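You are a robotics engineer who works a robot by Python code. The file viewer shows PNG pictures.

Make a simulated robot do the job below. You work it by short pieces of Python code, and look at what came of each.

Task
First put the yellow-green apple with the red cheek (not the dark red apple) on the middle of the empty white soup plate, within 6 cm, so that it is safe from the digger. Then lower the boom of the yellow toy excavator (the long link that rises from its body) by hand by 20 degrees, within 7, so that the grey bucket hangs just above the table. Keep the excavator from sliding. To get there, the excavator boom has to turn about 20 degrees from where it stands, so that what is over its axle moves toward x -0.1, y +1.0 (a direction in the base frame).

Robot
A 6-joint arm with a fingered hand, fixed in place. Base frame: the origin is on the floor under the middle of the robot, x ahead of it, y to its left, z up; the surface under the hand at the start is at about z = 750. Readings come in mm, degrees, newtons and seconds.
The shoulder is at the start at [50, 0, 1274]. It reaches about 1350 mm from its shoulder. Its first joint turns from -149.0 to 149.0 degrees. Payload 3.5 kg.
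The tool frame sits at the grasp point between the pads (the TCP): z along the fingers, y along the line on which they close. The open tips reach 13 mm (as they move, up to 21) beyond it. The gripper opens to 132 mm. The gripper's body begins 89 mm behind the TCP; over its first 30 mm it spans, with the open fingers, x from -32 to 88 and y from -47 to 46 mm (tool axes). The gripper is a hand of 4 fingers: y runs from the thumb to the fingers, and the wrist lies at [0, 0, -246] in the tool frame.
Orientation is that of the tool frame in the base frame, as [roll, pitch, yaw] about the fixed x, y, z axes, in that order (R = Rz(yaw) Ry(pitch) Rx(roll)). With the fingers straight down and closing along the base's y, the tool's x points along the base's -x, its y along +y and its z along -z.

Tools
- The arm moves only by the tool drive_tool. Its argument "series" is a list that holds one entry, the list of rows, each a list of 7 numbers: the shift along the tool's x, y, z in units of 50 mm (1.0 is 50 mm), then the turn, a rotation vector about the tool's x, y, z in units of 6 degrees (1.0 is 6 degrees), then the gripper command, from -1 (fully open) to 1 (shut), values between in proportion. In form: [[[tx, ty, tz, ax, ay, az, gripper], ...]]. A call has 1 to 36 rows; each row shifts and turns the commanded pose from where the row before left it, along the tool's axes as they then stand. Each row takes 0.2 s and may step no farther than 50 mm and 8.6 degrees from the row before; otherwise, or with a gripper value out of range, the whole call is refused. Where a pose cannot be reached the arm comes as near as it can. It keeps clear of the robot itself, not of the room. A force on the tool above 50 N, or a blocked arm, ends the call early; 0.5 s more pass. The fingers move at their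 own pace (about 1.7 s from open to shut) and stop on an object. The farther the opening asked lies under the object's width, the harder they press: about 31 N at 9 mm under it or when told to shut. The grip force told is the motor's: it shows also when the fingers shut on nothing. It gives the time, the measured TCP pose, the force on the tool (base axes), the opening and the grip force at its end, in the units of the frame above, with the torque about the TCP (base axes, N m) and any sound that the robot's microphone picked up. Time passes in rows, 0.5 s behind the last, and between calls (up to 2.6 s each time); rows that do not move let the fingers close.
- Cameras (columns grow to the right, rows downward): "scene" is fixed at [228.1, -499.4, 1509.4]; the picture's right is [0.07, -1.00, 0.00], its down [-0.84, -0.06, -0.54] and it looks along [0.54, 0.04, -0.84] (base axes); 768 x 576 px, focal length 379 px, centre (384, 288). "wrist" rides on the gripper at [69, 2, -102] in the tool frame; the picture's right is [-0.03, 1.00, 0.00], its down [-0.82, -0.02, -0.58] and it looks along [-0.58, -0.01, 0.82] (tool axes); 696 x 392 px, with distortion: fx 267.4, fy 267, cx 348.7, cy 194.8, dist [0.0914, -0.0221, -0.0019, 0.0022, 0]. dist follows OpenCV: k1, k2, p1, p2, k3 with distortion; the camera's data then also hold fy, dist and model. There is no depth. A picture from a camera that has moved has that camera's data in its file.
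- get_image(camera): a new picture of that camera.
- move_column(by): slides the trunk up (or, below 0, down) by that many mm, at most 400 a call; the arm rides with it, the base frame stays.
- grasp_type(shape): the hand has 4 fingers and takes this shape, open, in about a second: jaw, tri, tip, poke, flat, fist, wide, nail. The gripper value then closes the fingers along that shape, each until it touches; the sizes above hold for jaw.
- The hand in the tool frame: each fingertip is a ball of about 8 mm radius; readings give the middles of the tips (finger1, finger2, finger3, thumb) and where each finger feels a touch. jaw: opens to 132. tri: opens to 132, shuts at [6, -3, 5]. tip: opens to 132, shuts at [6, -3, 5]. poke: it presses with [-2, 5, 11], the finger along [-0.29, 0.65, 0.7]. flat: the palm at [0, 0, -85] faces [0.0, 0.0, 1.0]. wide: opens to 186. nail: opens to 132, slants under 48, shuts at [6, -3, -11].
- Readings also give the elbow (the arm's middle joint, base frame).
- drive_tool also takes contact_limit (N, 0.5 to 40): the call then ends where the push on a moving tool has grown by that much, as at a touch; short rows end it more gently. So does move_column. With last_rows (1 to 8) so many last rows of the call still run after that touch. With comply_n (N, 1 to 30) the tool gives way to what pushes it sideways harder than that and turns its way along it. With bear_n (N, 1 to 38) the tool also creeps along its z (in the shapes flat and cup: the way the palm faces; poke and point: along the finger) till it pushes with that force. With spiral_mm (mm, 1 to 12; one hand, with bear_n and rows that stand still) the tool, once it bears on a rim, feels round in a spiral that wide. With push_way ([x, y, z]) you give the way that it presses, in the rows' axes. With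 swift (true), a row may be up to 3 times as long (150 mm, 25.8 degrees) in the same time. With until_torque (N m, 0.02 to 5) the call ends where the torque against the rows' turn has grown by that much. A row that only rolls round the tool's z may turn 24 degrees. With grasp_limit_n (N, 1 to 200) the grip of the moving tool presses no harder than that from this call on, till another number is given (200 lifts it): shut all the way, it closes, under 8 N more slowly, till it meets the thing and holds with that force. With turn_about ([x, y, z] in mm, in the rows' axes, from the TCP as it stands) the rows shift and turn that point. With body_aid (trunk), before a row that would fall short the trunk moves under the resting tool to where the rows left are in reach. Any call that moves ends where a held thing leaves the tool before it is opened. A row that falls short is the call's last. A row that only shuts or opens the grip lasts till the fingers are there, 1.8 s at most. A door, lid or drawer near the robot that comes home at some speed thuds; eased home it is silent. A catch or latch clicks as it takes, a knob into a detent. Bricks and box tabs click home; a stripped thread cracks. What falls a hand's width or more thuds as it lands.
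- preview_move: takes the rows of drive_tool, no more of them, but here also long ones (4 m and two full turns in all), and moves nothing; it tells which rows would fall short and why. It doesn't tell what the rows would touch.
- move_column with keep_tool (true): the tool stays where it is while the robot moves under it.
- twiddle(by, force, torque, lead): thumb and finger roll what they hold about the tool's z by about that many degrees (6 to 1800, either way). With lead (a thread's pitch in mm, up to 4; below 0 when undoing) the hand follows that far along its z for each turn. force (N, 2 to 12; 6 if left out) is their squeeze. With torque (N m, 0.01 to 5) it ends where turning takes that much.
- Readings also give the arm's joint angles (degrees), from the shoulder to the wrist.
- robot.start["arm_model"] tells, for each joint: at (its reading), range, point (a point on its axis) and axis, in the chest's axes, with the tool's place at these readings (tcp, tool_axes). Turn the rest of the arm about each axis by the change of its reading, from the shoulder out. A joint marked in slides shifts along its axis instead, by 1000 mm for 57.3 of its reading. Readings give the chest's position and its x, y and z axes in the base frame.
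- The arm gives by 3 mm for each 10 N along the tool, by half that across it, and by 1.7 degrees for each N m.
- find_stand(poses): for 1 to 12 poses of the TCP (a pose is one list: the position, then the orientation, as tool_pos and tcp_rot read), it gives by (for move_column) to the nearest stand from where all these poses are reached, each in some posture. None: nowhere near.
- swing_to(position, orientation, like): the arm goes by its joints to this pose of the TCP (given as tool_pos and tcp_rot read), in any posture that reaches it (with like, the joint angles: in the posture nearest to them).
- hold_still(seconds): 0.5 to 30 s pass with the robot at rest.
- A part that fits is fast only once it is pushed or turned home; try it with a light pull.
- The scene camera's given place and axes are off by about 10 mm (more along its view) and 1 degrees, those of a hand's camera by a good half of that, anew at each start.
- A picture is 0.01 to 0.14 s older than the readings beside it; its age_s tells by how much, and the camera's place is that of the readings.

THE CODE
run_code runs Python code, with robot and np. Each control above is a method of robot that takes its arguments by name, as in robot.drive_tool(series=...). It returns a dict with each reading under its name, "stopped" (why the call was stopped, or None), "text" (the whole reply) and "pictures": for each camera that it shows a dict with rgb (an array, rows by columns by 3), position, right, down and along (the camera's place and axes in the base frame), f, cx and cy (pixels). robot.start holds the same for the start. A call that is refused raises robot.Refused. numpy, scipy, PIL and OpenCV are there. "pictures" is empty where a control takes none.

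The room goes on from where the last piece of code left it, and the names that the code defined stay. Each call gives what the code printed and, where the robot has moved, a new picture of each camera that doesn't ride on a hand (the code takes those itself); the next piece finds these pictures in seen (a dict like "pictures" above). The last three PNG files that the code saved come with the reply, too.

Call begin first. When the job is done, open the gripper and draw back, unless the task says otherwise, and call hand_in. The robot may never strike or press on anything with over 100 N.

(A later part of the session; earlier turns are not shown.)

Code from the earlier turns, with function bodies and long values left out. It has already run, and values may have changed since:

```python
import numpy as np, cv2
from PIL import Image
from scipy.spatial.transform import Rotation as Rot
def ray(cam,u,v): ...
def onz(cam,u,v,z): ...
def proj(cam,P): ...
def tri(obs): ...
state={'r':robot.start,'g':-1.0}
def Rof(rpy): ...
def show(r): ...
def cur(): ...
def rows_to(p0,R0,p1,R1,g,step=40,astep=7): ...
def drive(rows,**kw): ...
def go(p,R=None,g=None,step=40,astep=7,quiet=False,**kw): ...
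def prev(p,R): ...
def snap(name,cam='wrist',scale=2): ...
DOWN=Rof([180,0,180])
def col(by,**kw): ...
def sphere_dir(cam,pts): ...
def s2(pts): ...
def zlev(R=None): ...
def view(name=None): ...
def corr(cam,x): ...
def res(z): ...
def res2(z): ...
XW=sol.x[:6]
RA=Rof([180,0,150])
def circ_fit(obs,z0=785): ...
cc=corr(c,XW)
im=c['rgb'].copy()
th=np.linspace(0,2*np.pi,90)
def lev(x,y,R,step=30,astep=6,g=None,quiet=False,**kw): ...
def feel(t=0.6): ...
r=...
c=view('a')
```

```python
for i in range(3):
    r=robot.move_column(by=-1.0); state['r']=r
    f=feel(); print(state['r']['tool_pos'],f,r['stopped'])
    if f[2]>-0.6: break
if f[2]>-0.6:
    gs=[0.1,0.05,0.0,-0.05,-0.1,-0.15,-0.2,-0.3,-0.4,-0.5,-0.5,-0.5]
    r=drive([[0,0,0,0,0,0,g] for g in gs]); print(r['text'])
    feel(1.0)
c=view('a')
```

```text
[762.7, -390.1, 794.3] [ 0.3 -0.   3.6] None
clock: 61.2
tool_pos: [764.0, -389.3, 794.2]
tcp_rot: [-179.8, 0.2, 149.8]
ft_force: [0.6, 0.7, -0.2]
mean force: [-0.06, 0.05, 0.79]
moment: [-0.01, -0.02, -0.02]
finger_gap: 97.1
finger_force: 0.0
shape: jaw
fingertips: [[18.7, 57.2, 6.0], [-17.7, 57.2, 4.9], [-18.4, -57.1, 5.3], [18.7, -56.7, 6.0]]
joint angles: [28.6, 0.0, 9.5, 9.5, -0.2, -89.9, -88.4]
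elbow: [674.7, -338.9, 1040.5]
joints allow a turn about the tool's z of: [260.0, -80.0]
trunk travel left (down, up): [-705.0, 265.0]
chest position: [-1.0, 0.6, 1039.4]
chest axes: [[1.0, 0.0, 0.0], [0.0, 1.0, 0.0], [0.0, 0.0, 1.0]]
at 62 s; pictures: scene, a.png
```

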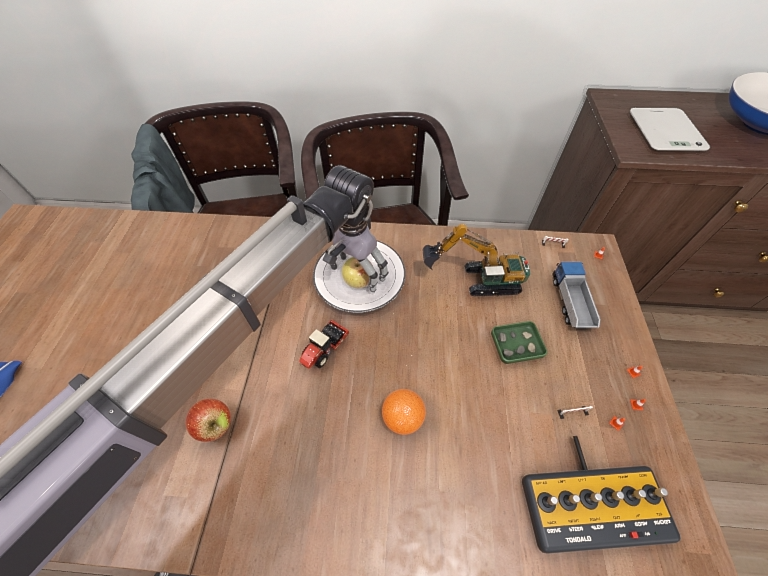

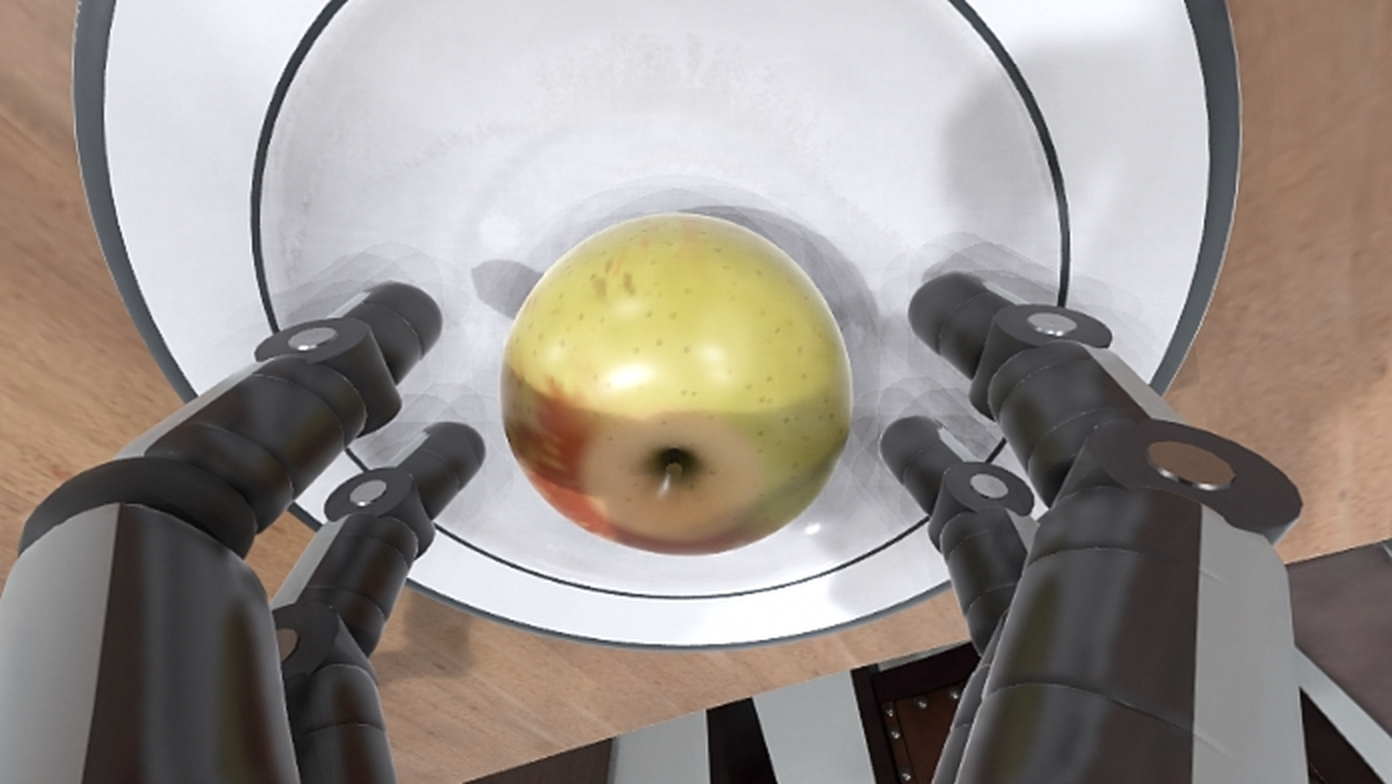

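```python
r=col(235)
r=drive([[0,0,0,0,0,0,-1]])
E={}
E['p']=view()
r=lev(700,-630,DOWN)
E['a']=view('a')
r=lev(600,-630,DOWN)
r=col(-150)
E['b']=view('b')
```

```text
{'stopped': None, 'tool_pos': [762.9, -390.2, 1029.3], 'tcp_rot': [-179.8, 0.2, 149.8], 'ft_force': [-0.1, -0.5, 0.0], 'moment': [0.02, 0.01, 0.02], 'finger_gap': 97.2, 'finger_force': 0.0, 'joint angles': [28.6, 0.0, 9.5, 9.5, -0.2, -89.9, -88.4]}
ok dz [0, 1, 2, 3]
{'stopped': None, 'tool_pos': [698.6, -631.2, 1027.8], 'tcp_rot': [179.8, -0.1, 179.9], 'ft_force': [0.6, 0.1, -0.1], 'moment': [-0.01, -0.02, 0.0], 'finger_gap': 131.8, 'finger_force': 0.0, 'joint angles': [44.2, 0.0, 12.2, 12.2, 0.0, -90.3, -134.3]}
ok dz [-3, -2, -1, 0]
{'stopped': None, 'tool_pos': [599.6, -631.1, 1029.3], 'tcp_rot': [-179.7, -0.1, -179.9], 'ft_force': [-0.3, -0.8, 0.1], 'moment': [0.01, 0.01, 0.01], 'finger_gap': 131.8, 'finger_force': 0.1, 'joint angles': [48.9, 0.0, 10.2, 10.2, -0.2, -89.8, -138.8]}
{'stopped': None, 'tool_pos': [598.6, -630.3, 879.1], 'tcp_rot': [-179.7, -0.1, -179.9], 'ft_force': [-0.6, 0.6, -0.5], 'moment': [0.01, 0.01, -0.02], 'finger_gap': 131.8, 'finger_force': 0.1, 'joint angles': [48.9, 0.0, 10.2, 10.2, -0.3, -89.8, -138.8]}
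at 72 s; pictures: scene, a.png, b.png
```

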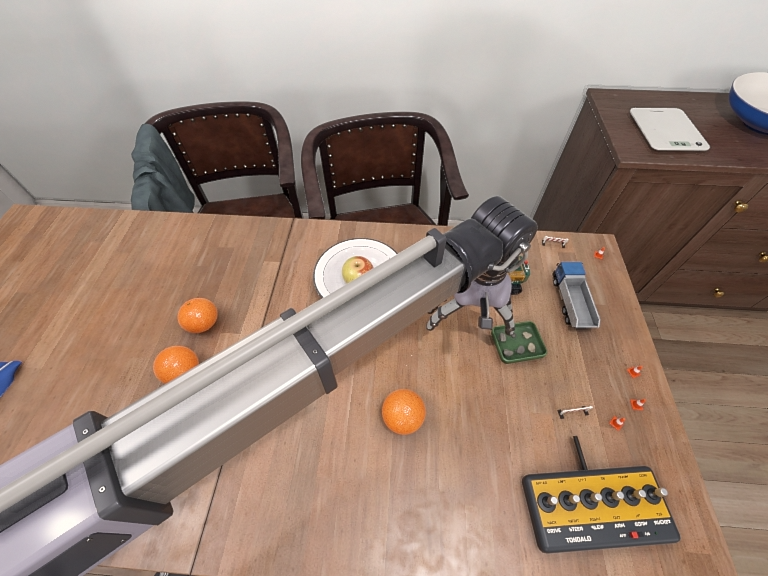

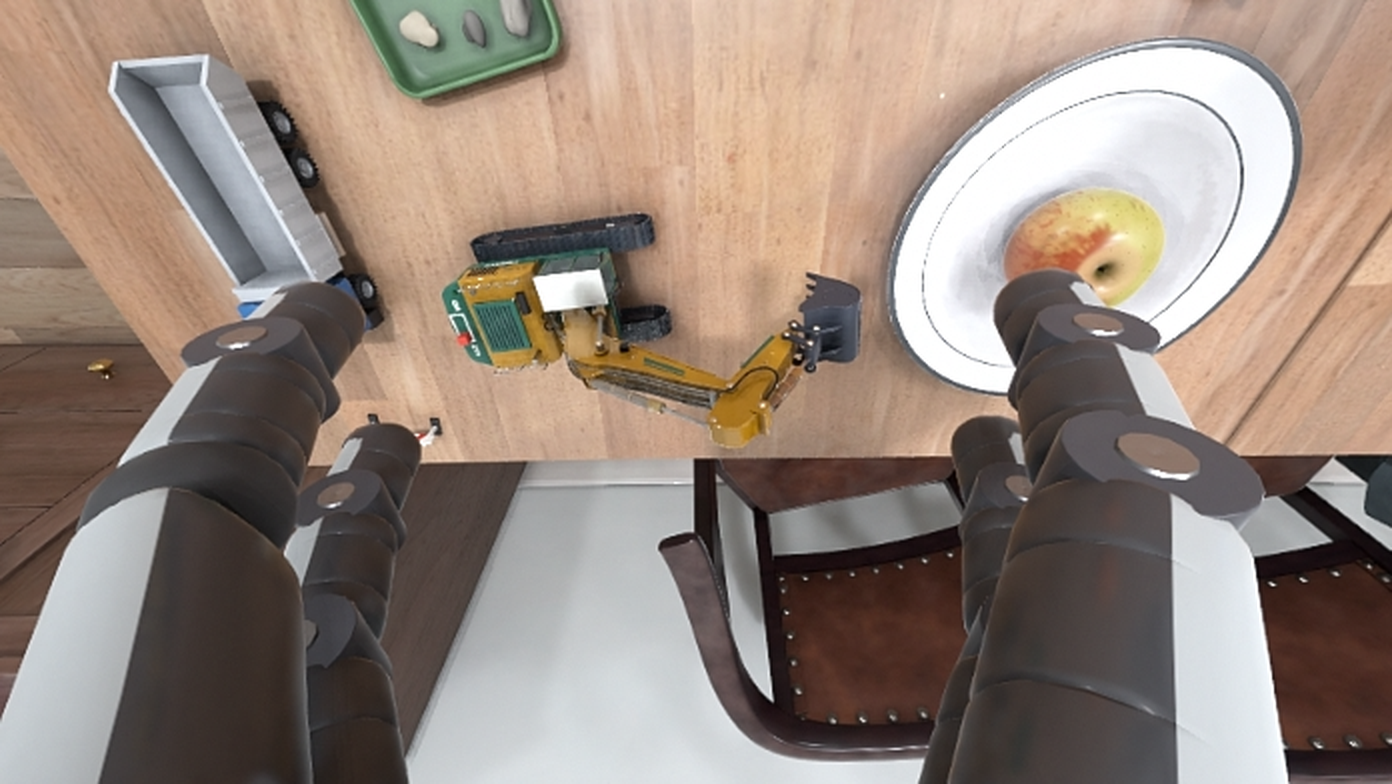

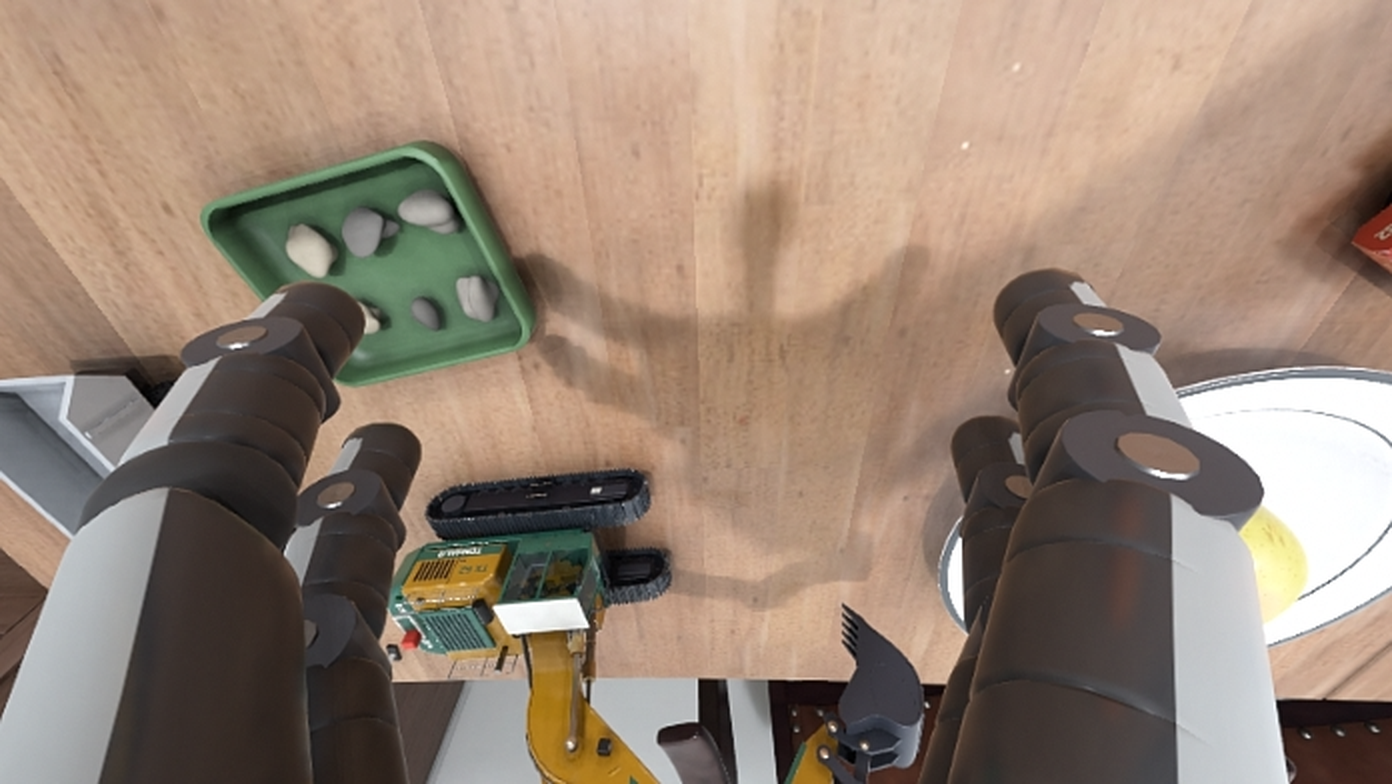

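```python
L=246.3
def wrows(p0,R0,xy,R1,dz,g,step,astep):
    w0=p0-R0.apply([0,0,L]); off=R1.apply([0,0,L])
    w1=np.array([xy[0]-off[0],xy[1]-off[1],w0[2]+dz])
    rv=(R0.inv()*R1).as_rotvec(); ang=np.degrees(np.linalg.norm(rv))
    p1=w1+off
    n=int(max(1,np.ceil(np.linalg.norm(p1-p0)*1.1/step),np.ceil(ang/astep)))
    rows=[];pp,Rp=p0,R0
    for i in range(1,n+1):
        Ri=R0*Rot.from_rotvec(rv*i/n); pi=w0+(w1-w0)*i/n+Ri.apply([0,0,L])
        rows.append([*map(float,Rp.inv().apply(pi-pp)/50),*map(float,np.degrees(rv)/n/6),float(g)]); pp,Rp=pi,Ri
    return rows
def mv(x,y,R,step=30,astep=5,g=None,quiet=False,**kw):
    p0,R0=cur(); g=state['g'] if g is None else g
    ok=[]
    for dz in [0,-1,1,-2,2,-3,3,-4,4]:
        t=robot.preview_move(series=[wrows(p0,R0,(x,y),R,dz,g,step,astep)])['text']
        if t.startswith('every'): ok.append(dz)
    if not ok:
        print('NOT reachable',t); return None
    r=drive(wrows(p0,R0,(x,y),R,float(np.median(ok)),g,step,astep),**kw)
    if 'out of reach' in r['text']: print('SHORT',r['text'])
    if not quiet: print('ok dz',sorted(ok)); show(r)
    return r
def ori(yaw,tilt):
    # yaw: turn about base z from DOWN; tilt: fingers lean away from the camera side
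    return Rot.from_euler('z',yaw,degrees=True)*Rot.from_euler('y',-tilt,degrees=True)*DOWN
print(ori(0,40).apply([0,0,1])*100)
r=mv(620,-630,ori(5,35))
E['c']=view('a')
```

```text
[ 64.3   0.  -76.6]
ok dz [-4, -3, -2, -1, 0, 1, 2, 3]
{'stopped': None, 'tool_pos': [621.2, -630.4, 925.2], 'tcp_rot': [179.8, 35.0, -174.9], 'ft_force': [-0.4, 0.6, 0.8], 'moment': [0.05, -0.03, 0.0], 'finger_gap': 131.8, 'finger_force': 0.0, 'joint angles': [56.3, 0.0, 8.4, 8.4, 31.6, -74.2, -155.9]}
at 74 s; pictures: scene, a.png
```

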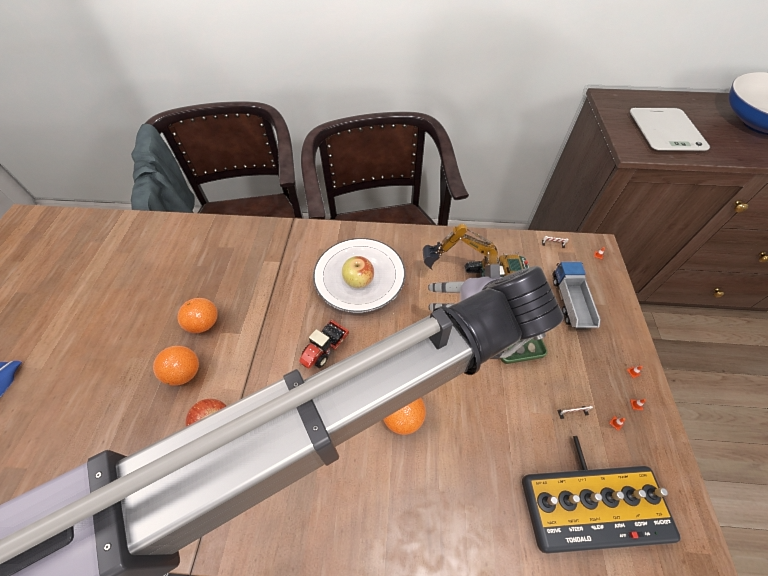

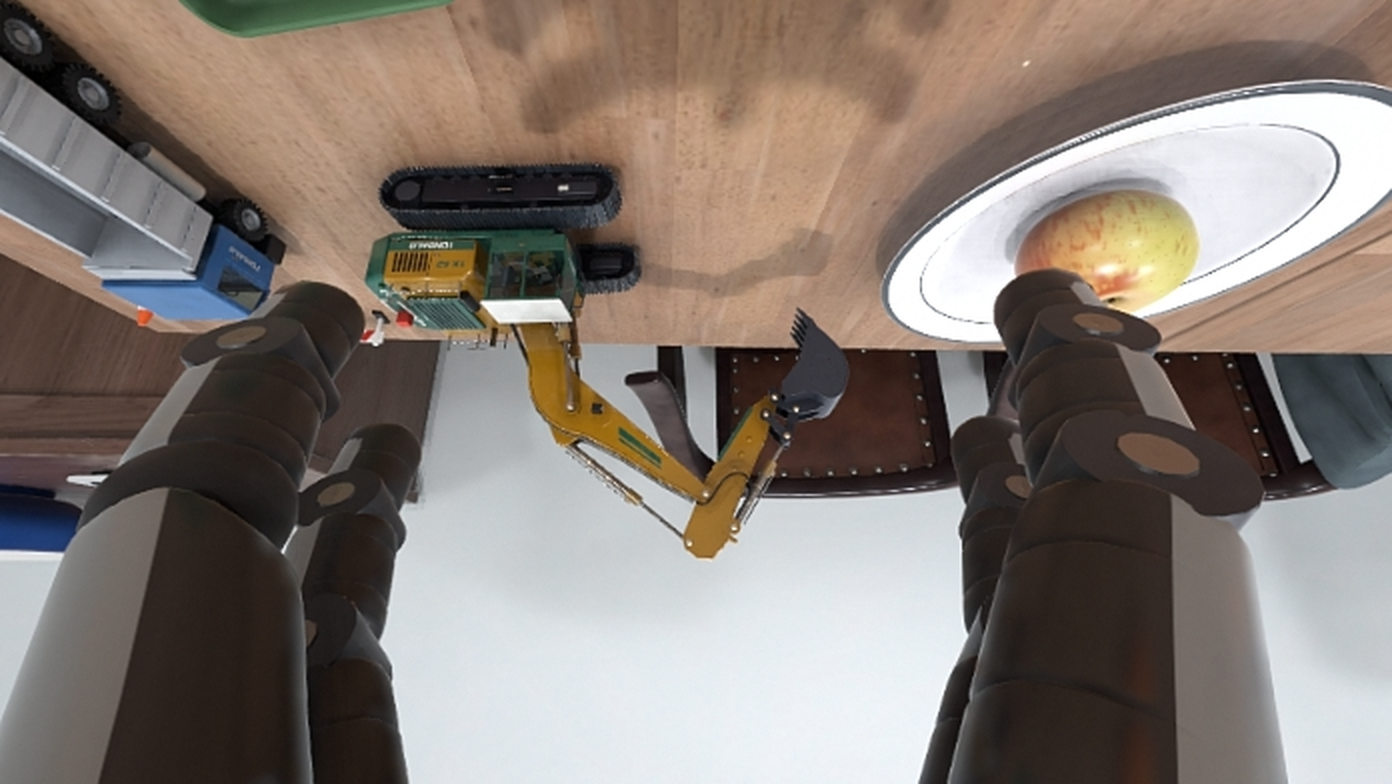

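```python
def upsave(c,name,box=None,s=4):
    im=Image.fromarray(c['rgb'])
    if box: im=im.crop(box)
    im.resize((im.width*s,im.height*s),Image.LANCZOS).save(name+'.png')
r=col(-50)
r=mv(690,-640,ori(5,35))
E['d']=view('a')
r=mv(680,-570,ori(-15,35))
E['e']=view('b')
```

```text
{'stopped': None, 'tool_pos': [621.4, -631.4, 873.3], 'tcp_rot': [179.8, 35.0, -175.0], 'ft_force': [0.2, -0.1, 0.2], 'moment': [-0.01, -0.02, 0.02], 'finger_gap': 131.8, 'finger_force': 0.1, 'joint angles': [56.3, 0.0, 8.4, 8.4, 31.6, -74.2, -155.9]}
ok dz [-3, -2, -1, 0, 1, 2, 3]
{'stopped': None, 'tool_pos': [691.7, -638.8, 873.4], 'tcp_rot': [-179.8, 35.2, -175.2], 'ft_force': [0.5, 0.5, -0.4], 'moment': [0.0, 0.0, 0.01], 'finger_gap': 131.8, 'finger_force': 0.2, 'joint angles': [52.5, 0.0, 9.7, 9.7, 30.5, -71.6, -152.3]}
ok dz [-3, -2, -1, 0, 1, 2]
{'stopped': None, 'tool_pos': [677.4, -572.7, 872.9], 'tcp_rot': [-179.9, 35.1, 165.2], 'ft_force': [1.3, -0.4, 0.5], 'moment': [-0.01, 0.04, 0.0], 'finger_gap': 131.8, 'finger_force': 0.1, 'joint angles': [47.5, 0.0, 7.1, 7.1, 20.8, -60.9, -128.1]}
at 78 s; pictures: scene, a.png, b.png
```

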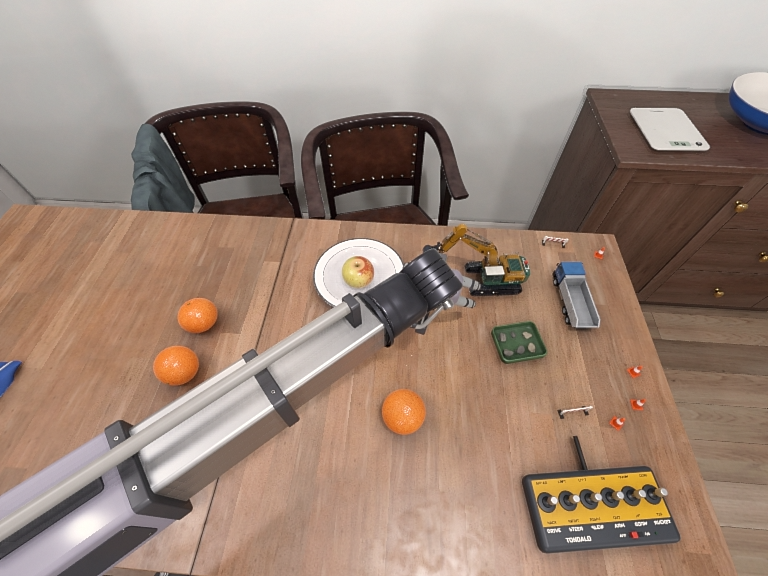

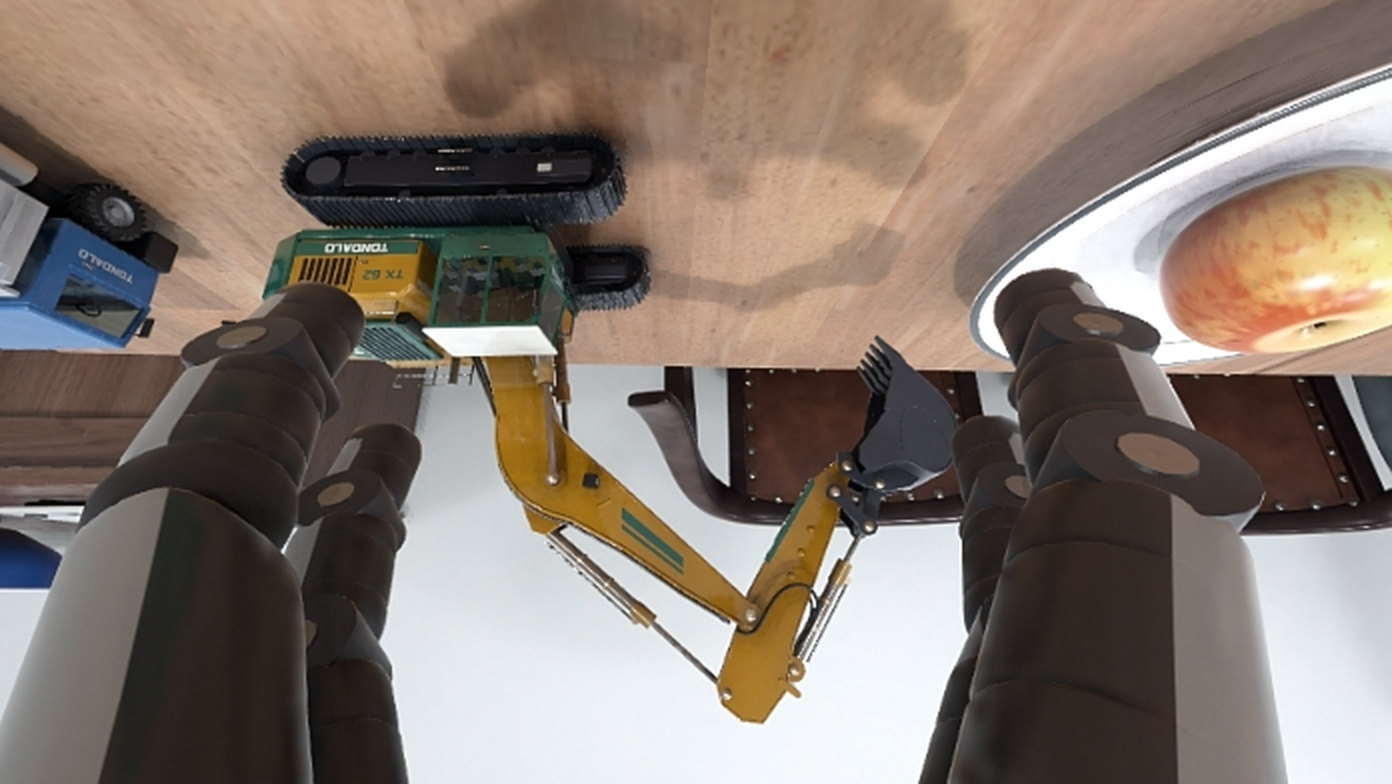

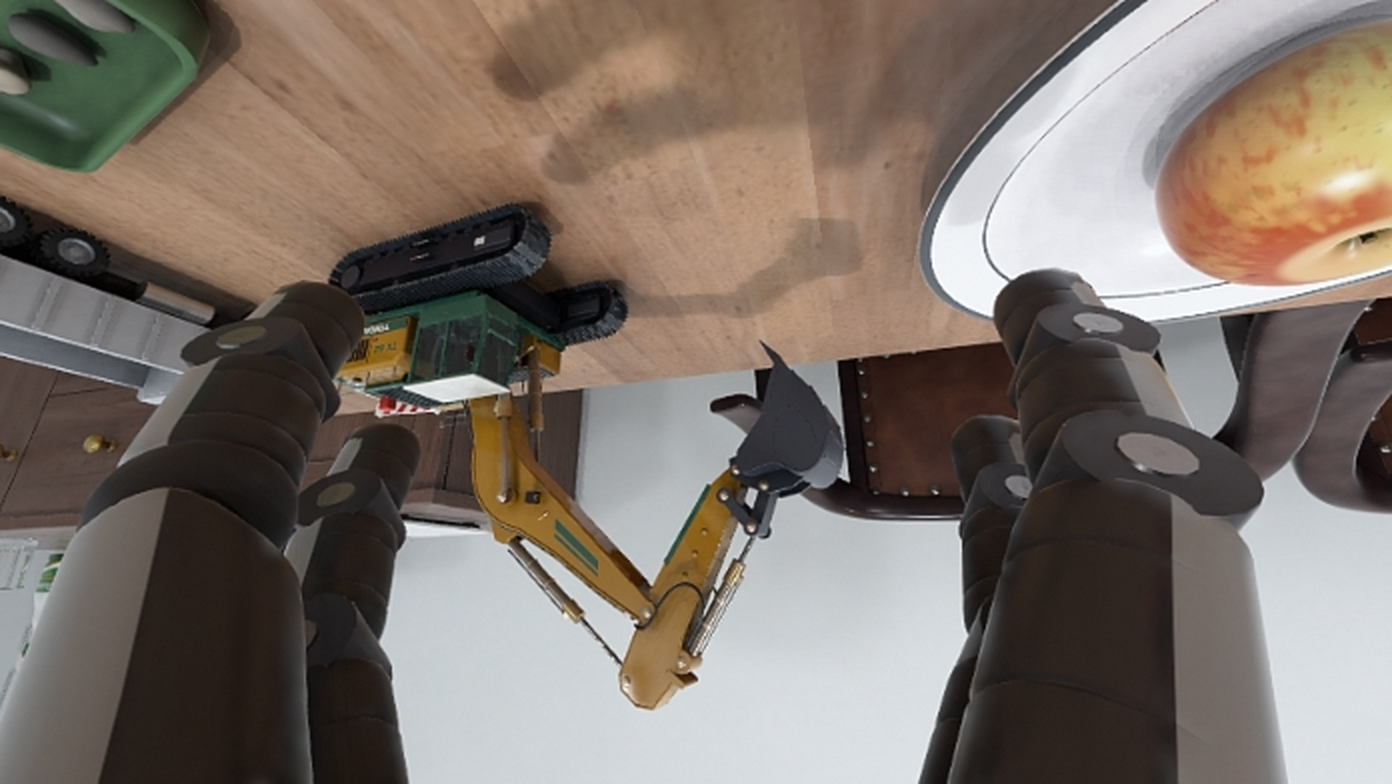

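```python
pins=dict(
A=dict(b=(571,745),c=(570,406),d=(552,479),e=(504,495),a=(600,349)),
B=dict(c=(707,492),d=(751,614),e=(646,613)),
C=dict(c=(689,543),d=(726,694),e=(627,681)),
D=dict(b=(833,727),c=(774,397),d=(846,466),e=(736,469)),
K=dict(b=(824,753),c=(766,413),d=(834,492),e=(724,496)),
tooth=dict(b=(843,603),c=(798,307),d=(877,336),e=(760,340),a=(807,272)),
lamp=dict(b=(604,746),c=(597,408),d=(591,481),e=(533,497)),
top=dict(c=(710,559),d=(762,723),e=(652,709)),
plate=dict(b=(596,490),c=(563,188),d=(545,167),e=(479,240)),
roofF=dict(a=(600,269),b=(577,599),c=(561,299),d=(538,326),e=(472,374)),
roofB=dict(a=(535,277),b=(495,605),c=(480,301),d=(423,329),e=(403,387)),
)
PP={}
for n,o in pins.items():
    P,e=tri([(corr(E[k],XW),*s2([uv])[0]) for k,uv in o.items()]); PP[n]=P; print(n,P,np.round(e,1))
upsave(E['d'],'a',(190,100,500,380),4)
upsave(E['a'],'b',(210,90,450,240),6)
```

```text
A [ 772.6 -682.1  875.7] [0.5 0.9 0.3 0.9 0.8]
B [ 765.5 -613.2  921.1] [0.5 0.6 0.2]
C [ 771.  -621.6  943.7] [0.8 0.7 0.6]
D [ 762.3 -577.9  872.9] [0.6 1.1 0.7 0.3]
K [ 762.2 -582.9  882. ] [0.3 0.7 0.4 0.3]
tooth [ 751.8 -564.8  826.8] [0.5 1.1 0.6 0.4 0.9]
lamp [ 772.2 -668.5  876.7] [0.7 0.8 0.3 0.1]
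top [ 769.  -611.4  951. ] [1.1 1.1 0.4]
plate [ 741.1 -687.8  765.9] [0.9 1.4 0.5 0.2]
roofF [ 746.2 -685.7  828.6] [0.7 0.3 0.9 0.6 0.3]
roofB [ 750.9 -724.7  828.4] [0.9 1.2 1.7 0.6 0.3]
at 78 s; pictures: a.png, b.png
```

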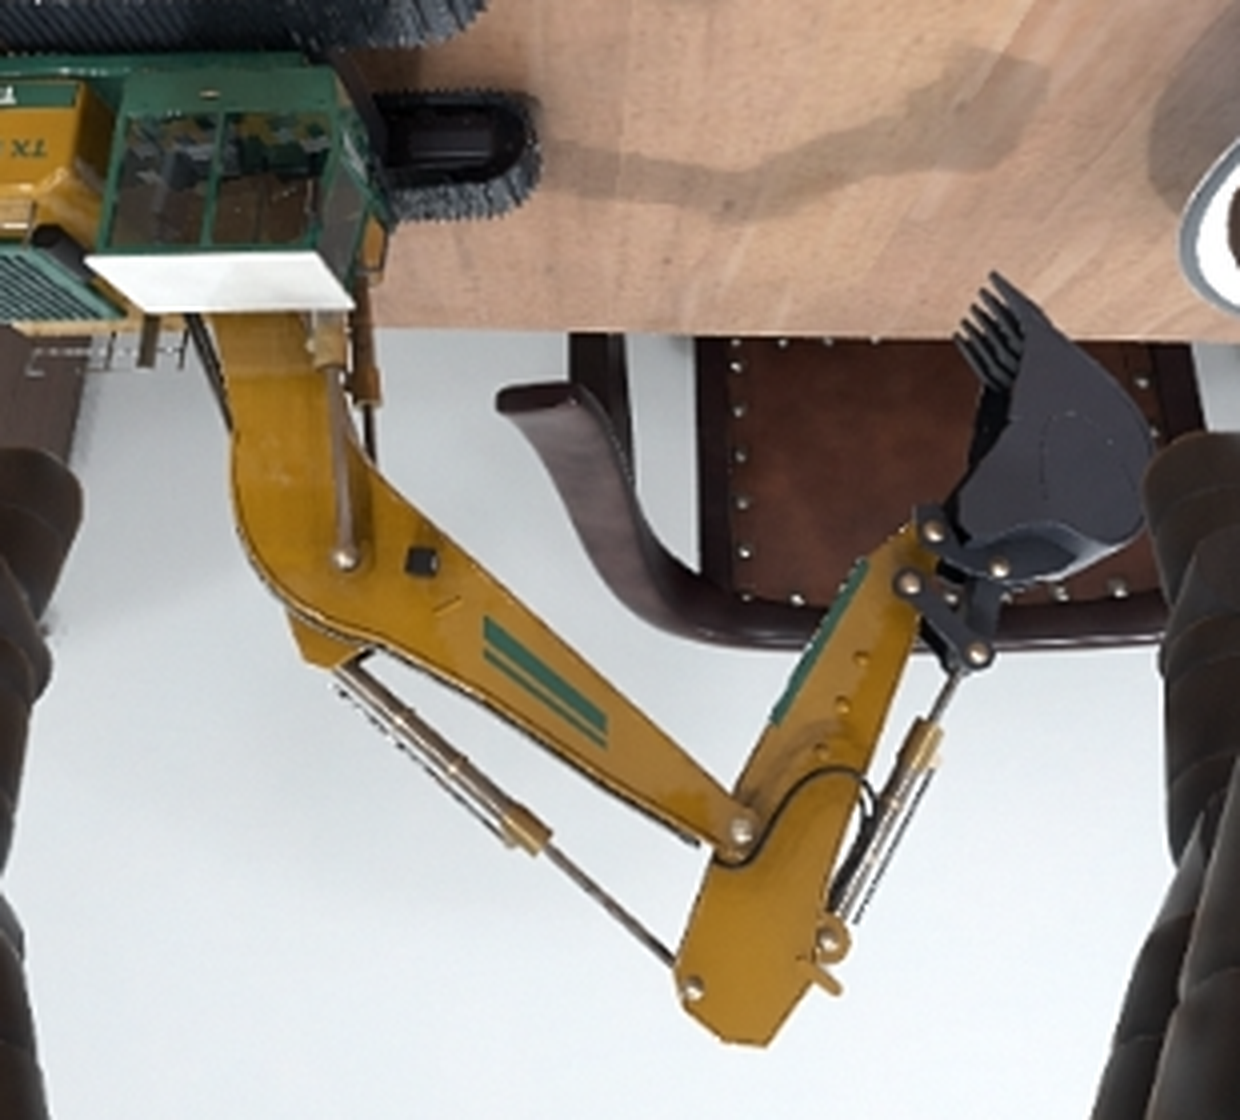

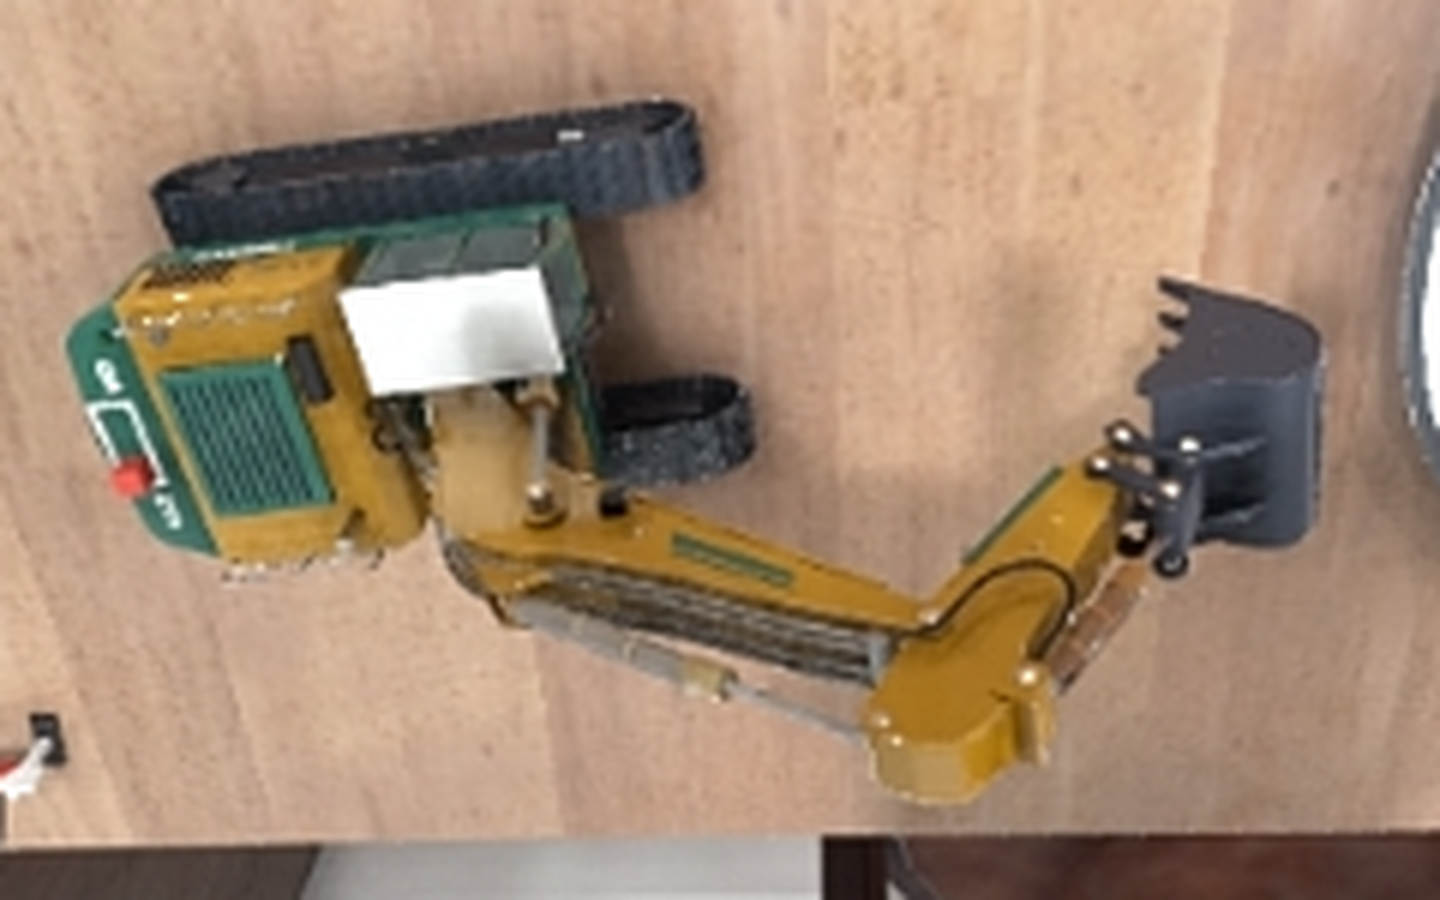

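```python
r=mv(620,-600,ori(0,0))
r=col(1005-r['tool_pos'][2])
r=mv(775,-620,ori(-84,0))
E['f']=view('a')
r=mv(870,-650,ori(-174,0))
E['g']=view('b')
```

```text
ok dz [-1, 0, 1, 2, 3]
{'stopped': None, 'tool_pos': [618.6, -598.8, 829.2], 'tcp_rot': [179.6, -0.4, 179.9], 'ft_force': [-0.2, -0.7, -0.5], 'moment': [-0.02, 0.02, 0.0], 'finger_gap': 131.8, 'finger_force': 0.1, 'joint angles': [46.5, 0.0, 10.0, 10.0, 0.0, -90.5, -136.4]}
{'stopped': None, 'tool_pos': [619.8, -599.0, 1005.2], 'tcp_rot': [179.6, -0.4, 179.9], 'ft_force': [-0.7, -0.4, 0.5], 'moment': [-0.01, 0.02, 0.0], 'finger_gap': 131.8, 'finger_force': 0.1, 'joint angles': [46.5, 0.0, 10.0, 10.0, 0.1, -90.4, -136.4]}
ok dz [-3, -2, -1, 0]
{'stopped': None, 'tool_pos': [774.5, -619.3, 1004.6], 'tcp_rot': [-180.0, 0.1, 96.1], 'ft_force': [0.1, -0.1, -0.7], 'moment': [0.0, 0.0, -0.01], 'finger_gap': 131.8, 'finger_force': 0.1, 'joint angles': [40.5, 0.0, 13.6, 13.6, 0.0, -89.9, -46.6]}
ok dz [-2, -1, 0, 1, 2]
{'stopped': None, 'tool_pos': [868.9, -648.9, 1005.4], 'tcp_rot': [179.8, -0.3, 6.0], 'ft_force': [0.3, 0.6, 0.3], 'moment': [-0.01, 0.05, 0.02], 'finger_gap': 131.8, 'finger_force': 0.1, 'joint angles': [38.4, 0.0, 16.2, 16.2, 0.2, -89.7, 45.5]}
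at 91 s; pictures: scene, a.png, b.png
```

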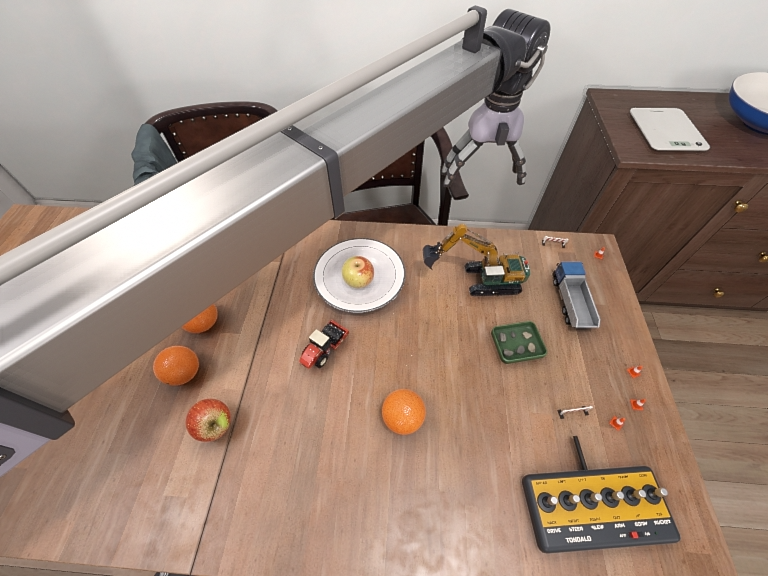

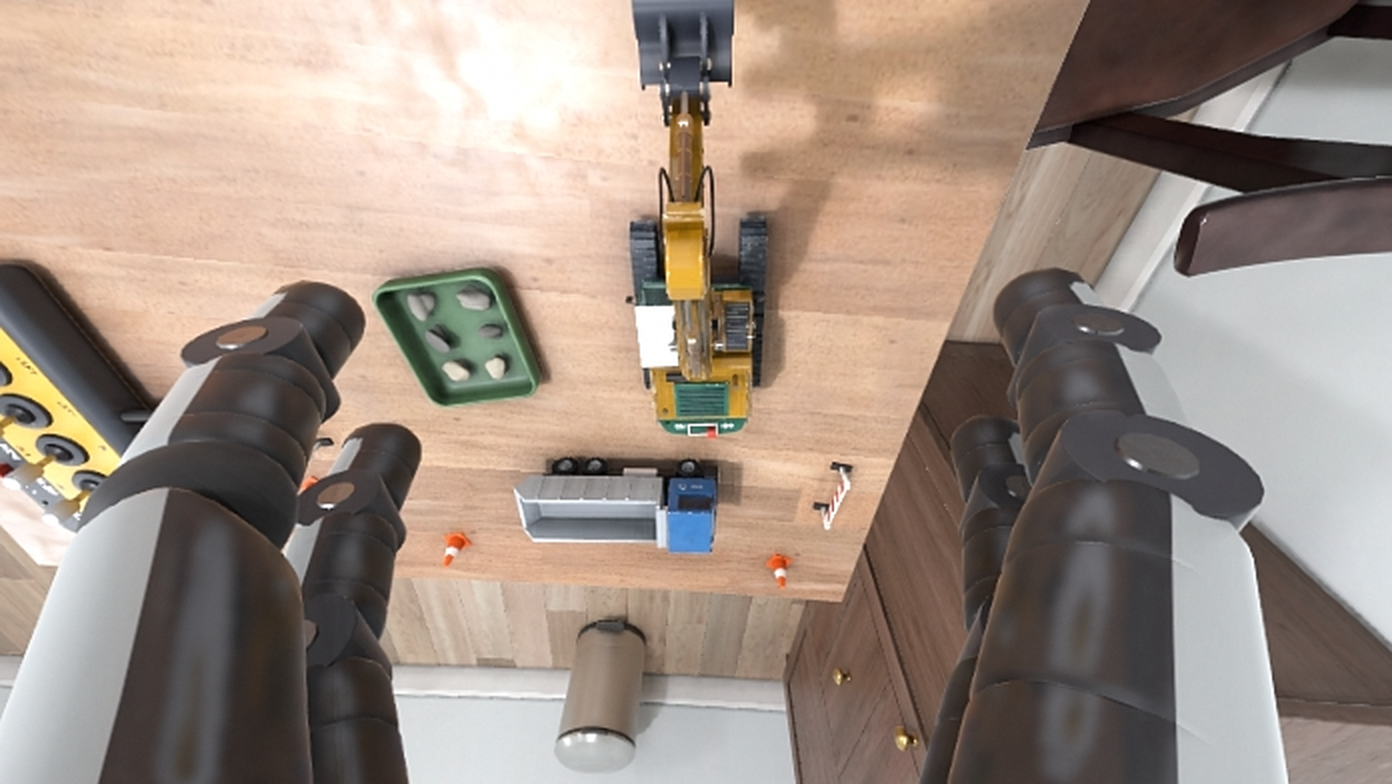

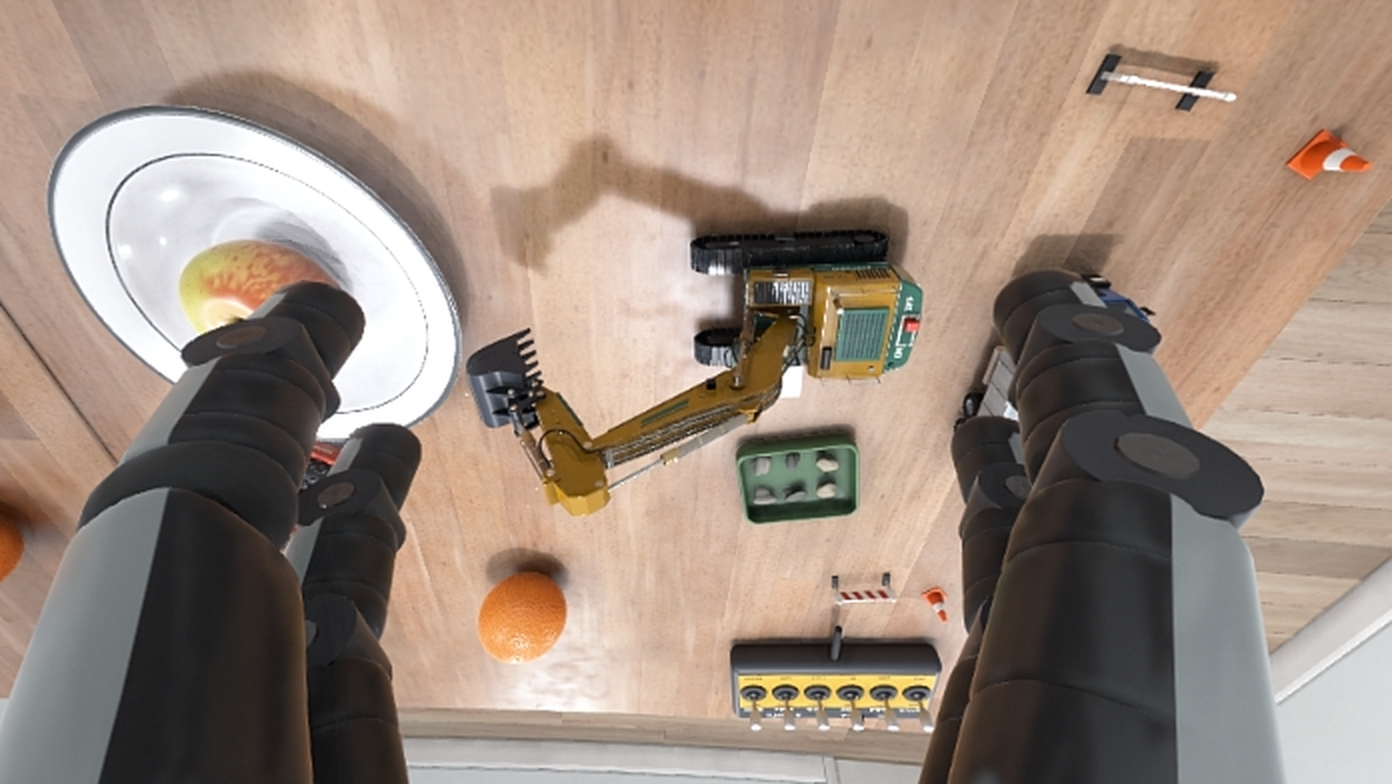

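```python
r=mv(862,-680,ori(-174,0))
r=col(900-r['tool_pos'][2],contact_limit=5)
E['h']=view('a')
upsave(E['h'],'b',(290,150,470,330),6)
upsave(E['g'],'c',(330,110,470,230),8)
```

```text
ok dz [-2, -1, 0, 1, 2]
{'stopped': None, 'tool_pos': [861.6, -679.6, 1005.7], 'tcp_rot': [179.9, 0.3, 6.1], 'ft_force': [0.2, 0.2, 0.5], 'moment': [-0.01, 0.02, 0.0], 'finger_gap': 131.8, 'finger_force': 0.0, 'joint angles': [39.9, 0.0, 16.6, 16.6, -0.2, -90.0, 44.0]}
{'stopped': None, 'tool_pos': [863.5, -678.9, 899.5], 'tcp_rot': [179.9, 0.3, 6.1], 'ft_force': [-0.6, 0.3, 0.8], 'moment': [0.03, 0.04, 0.03], 'finger_gap': 131.8, 'finger_force': 0.0, 'joint angles': [39.8, 0.0, 16.6, 16.6, -0.2, -90.0, 44.0]}
at 99 s; pictures: scene, a.png, b.png, c.png
```

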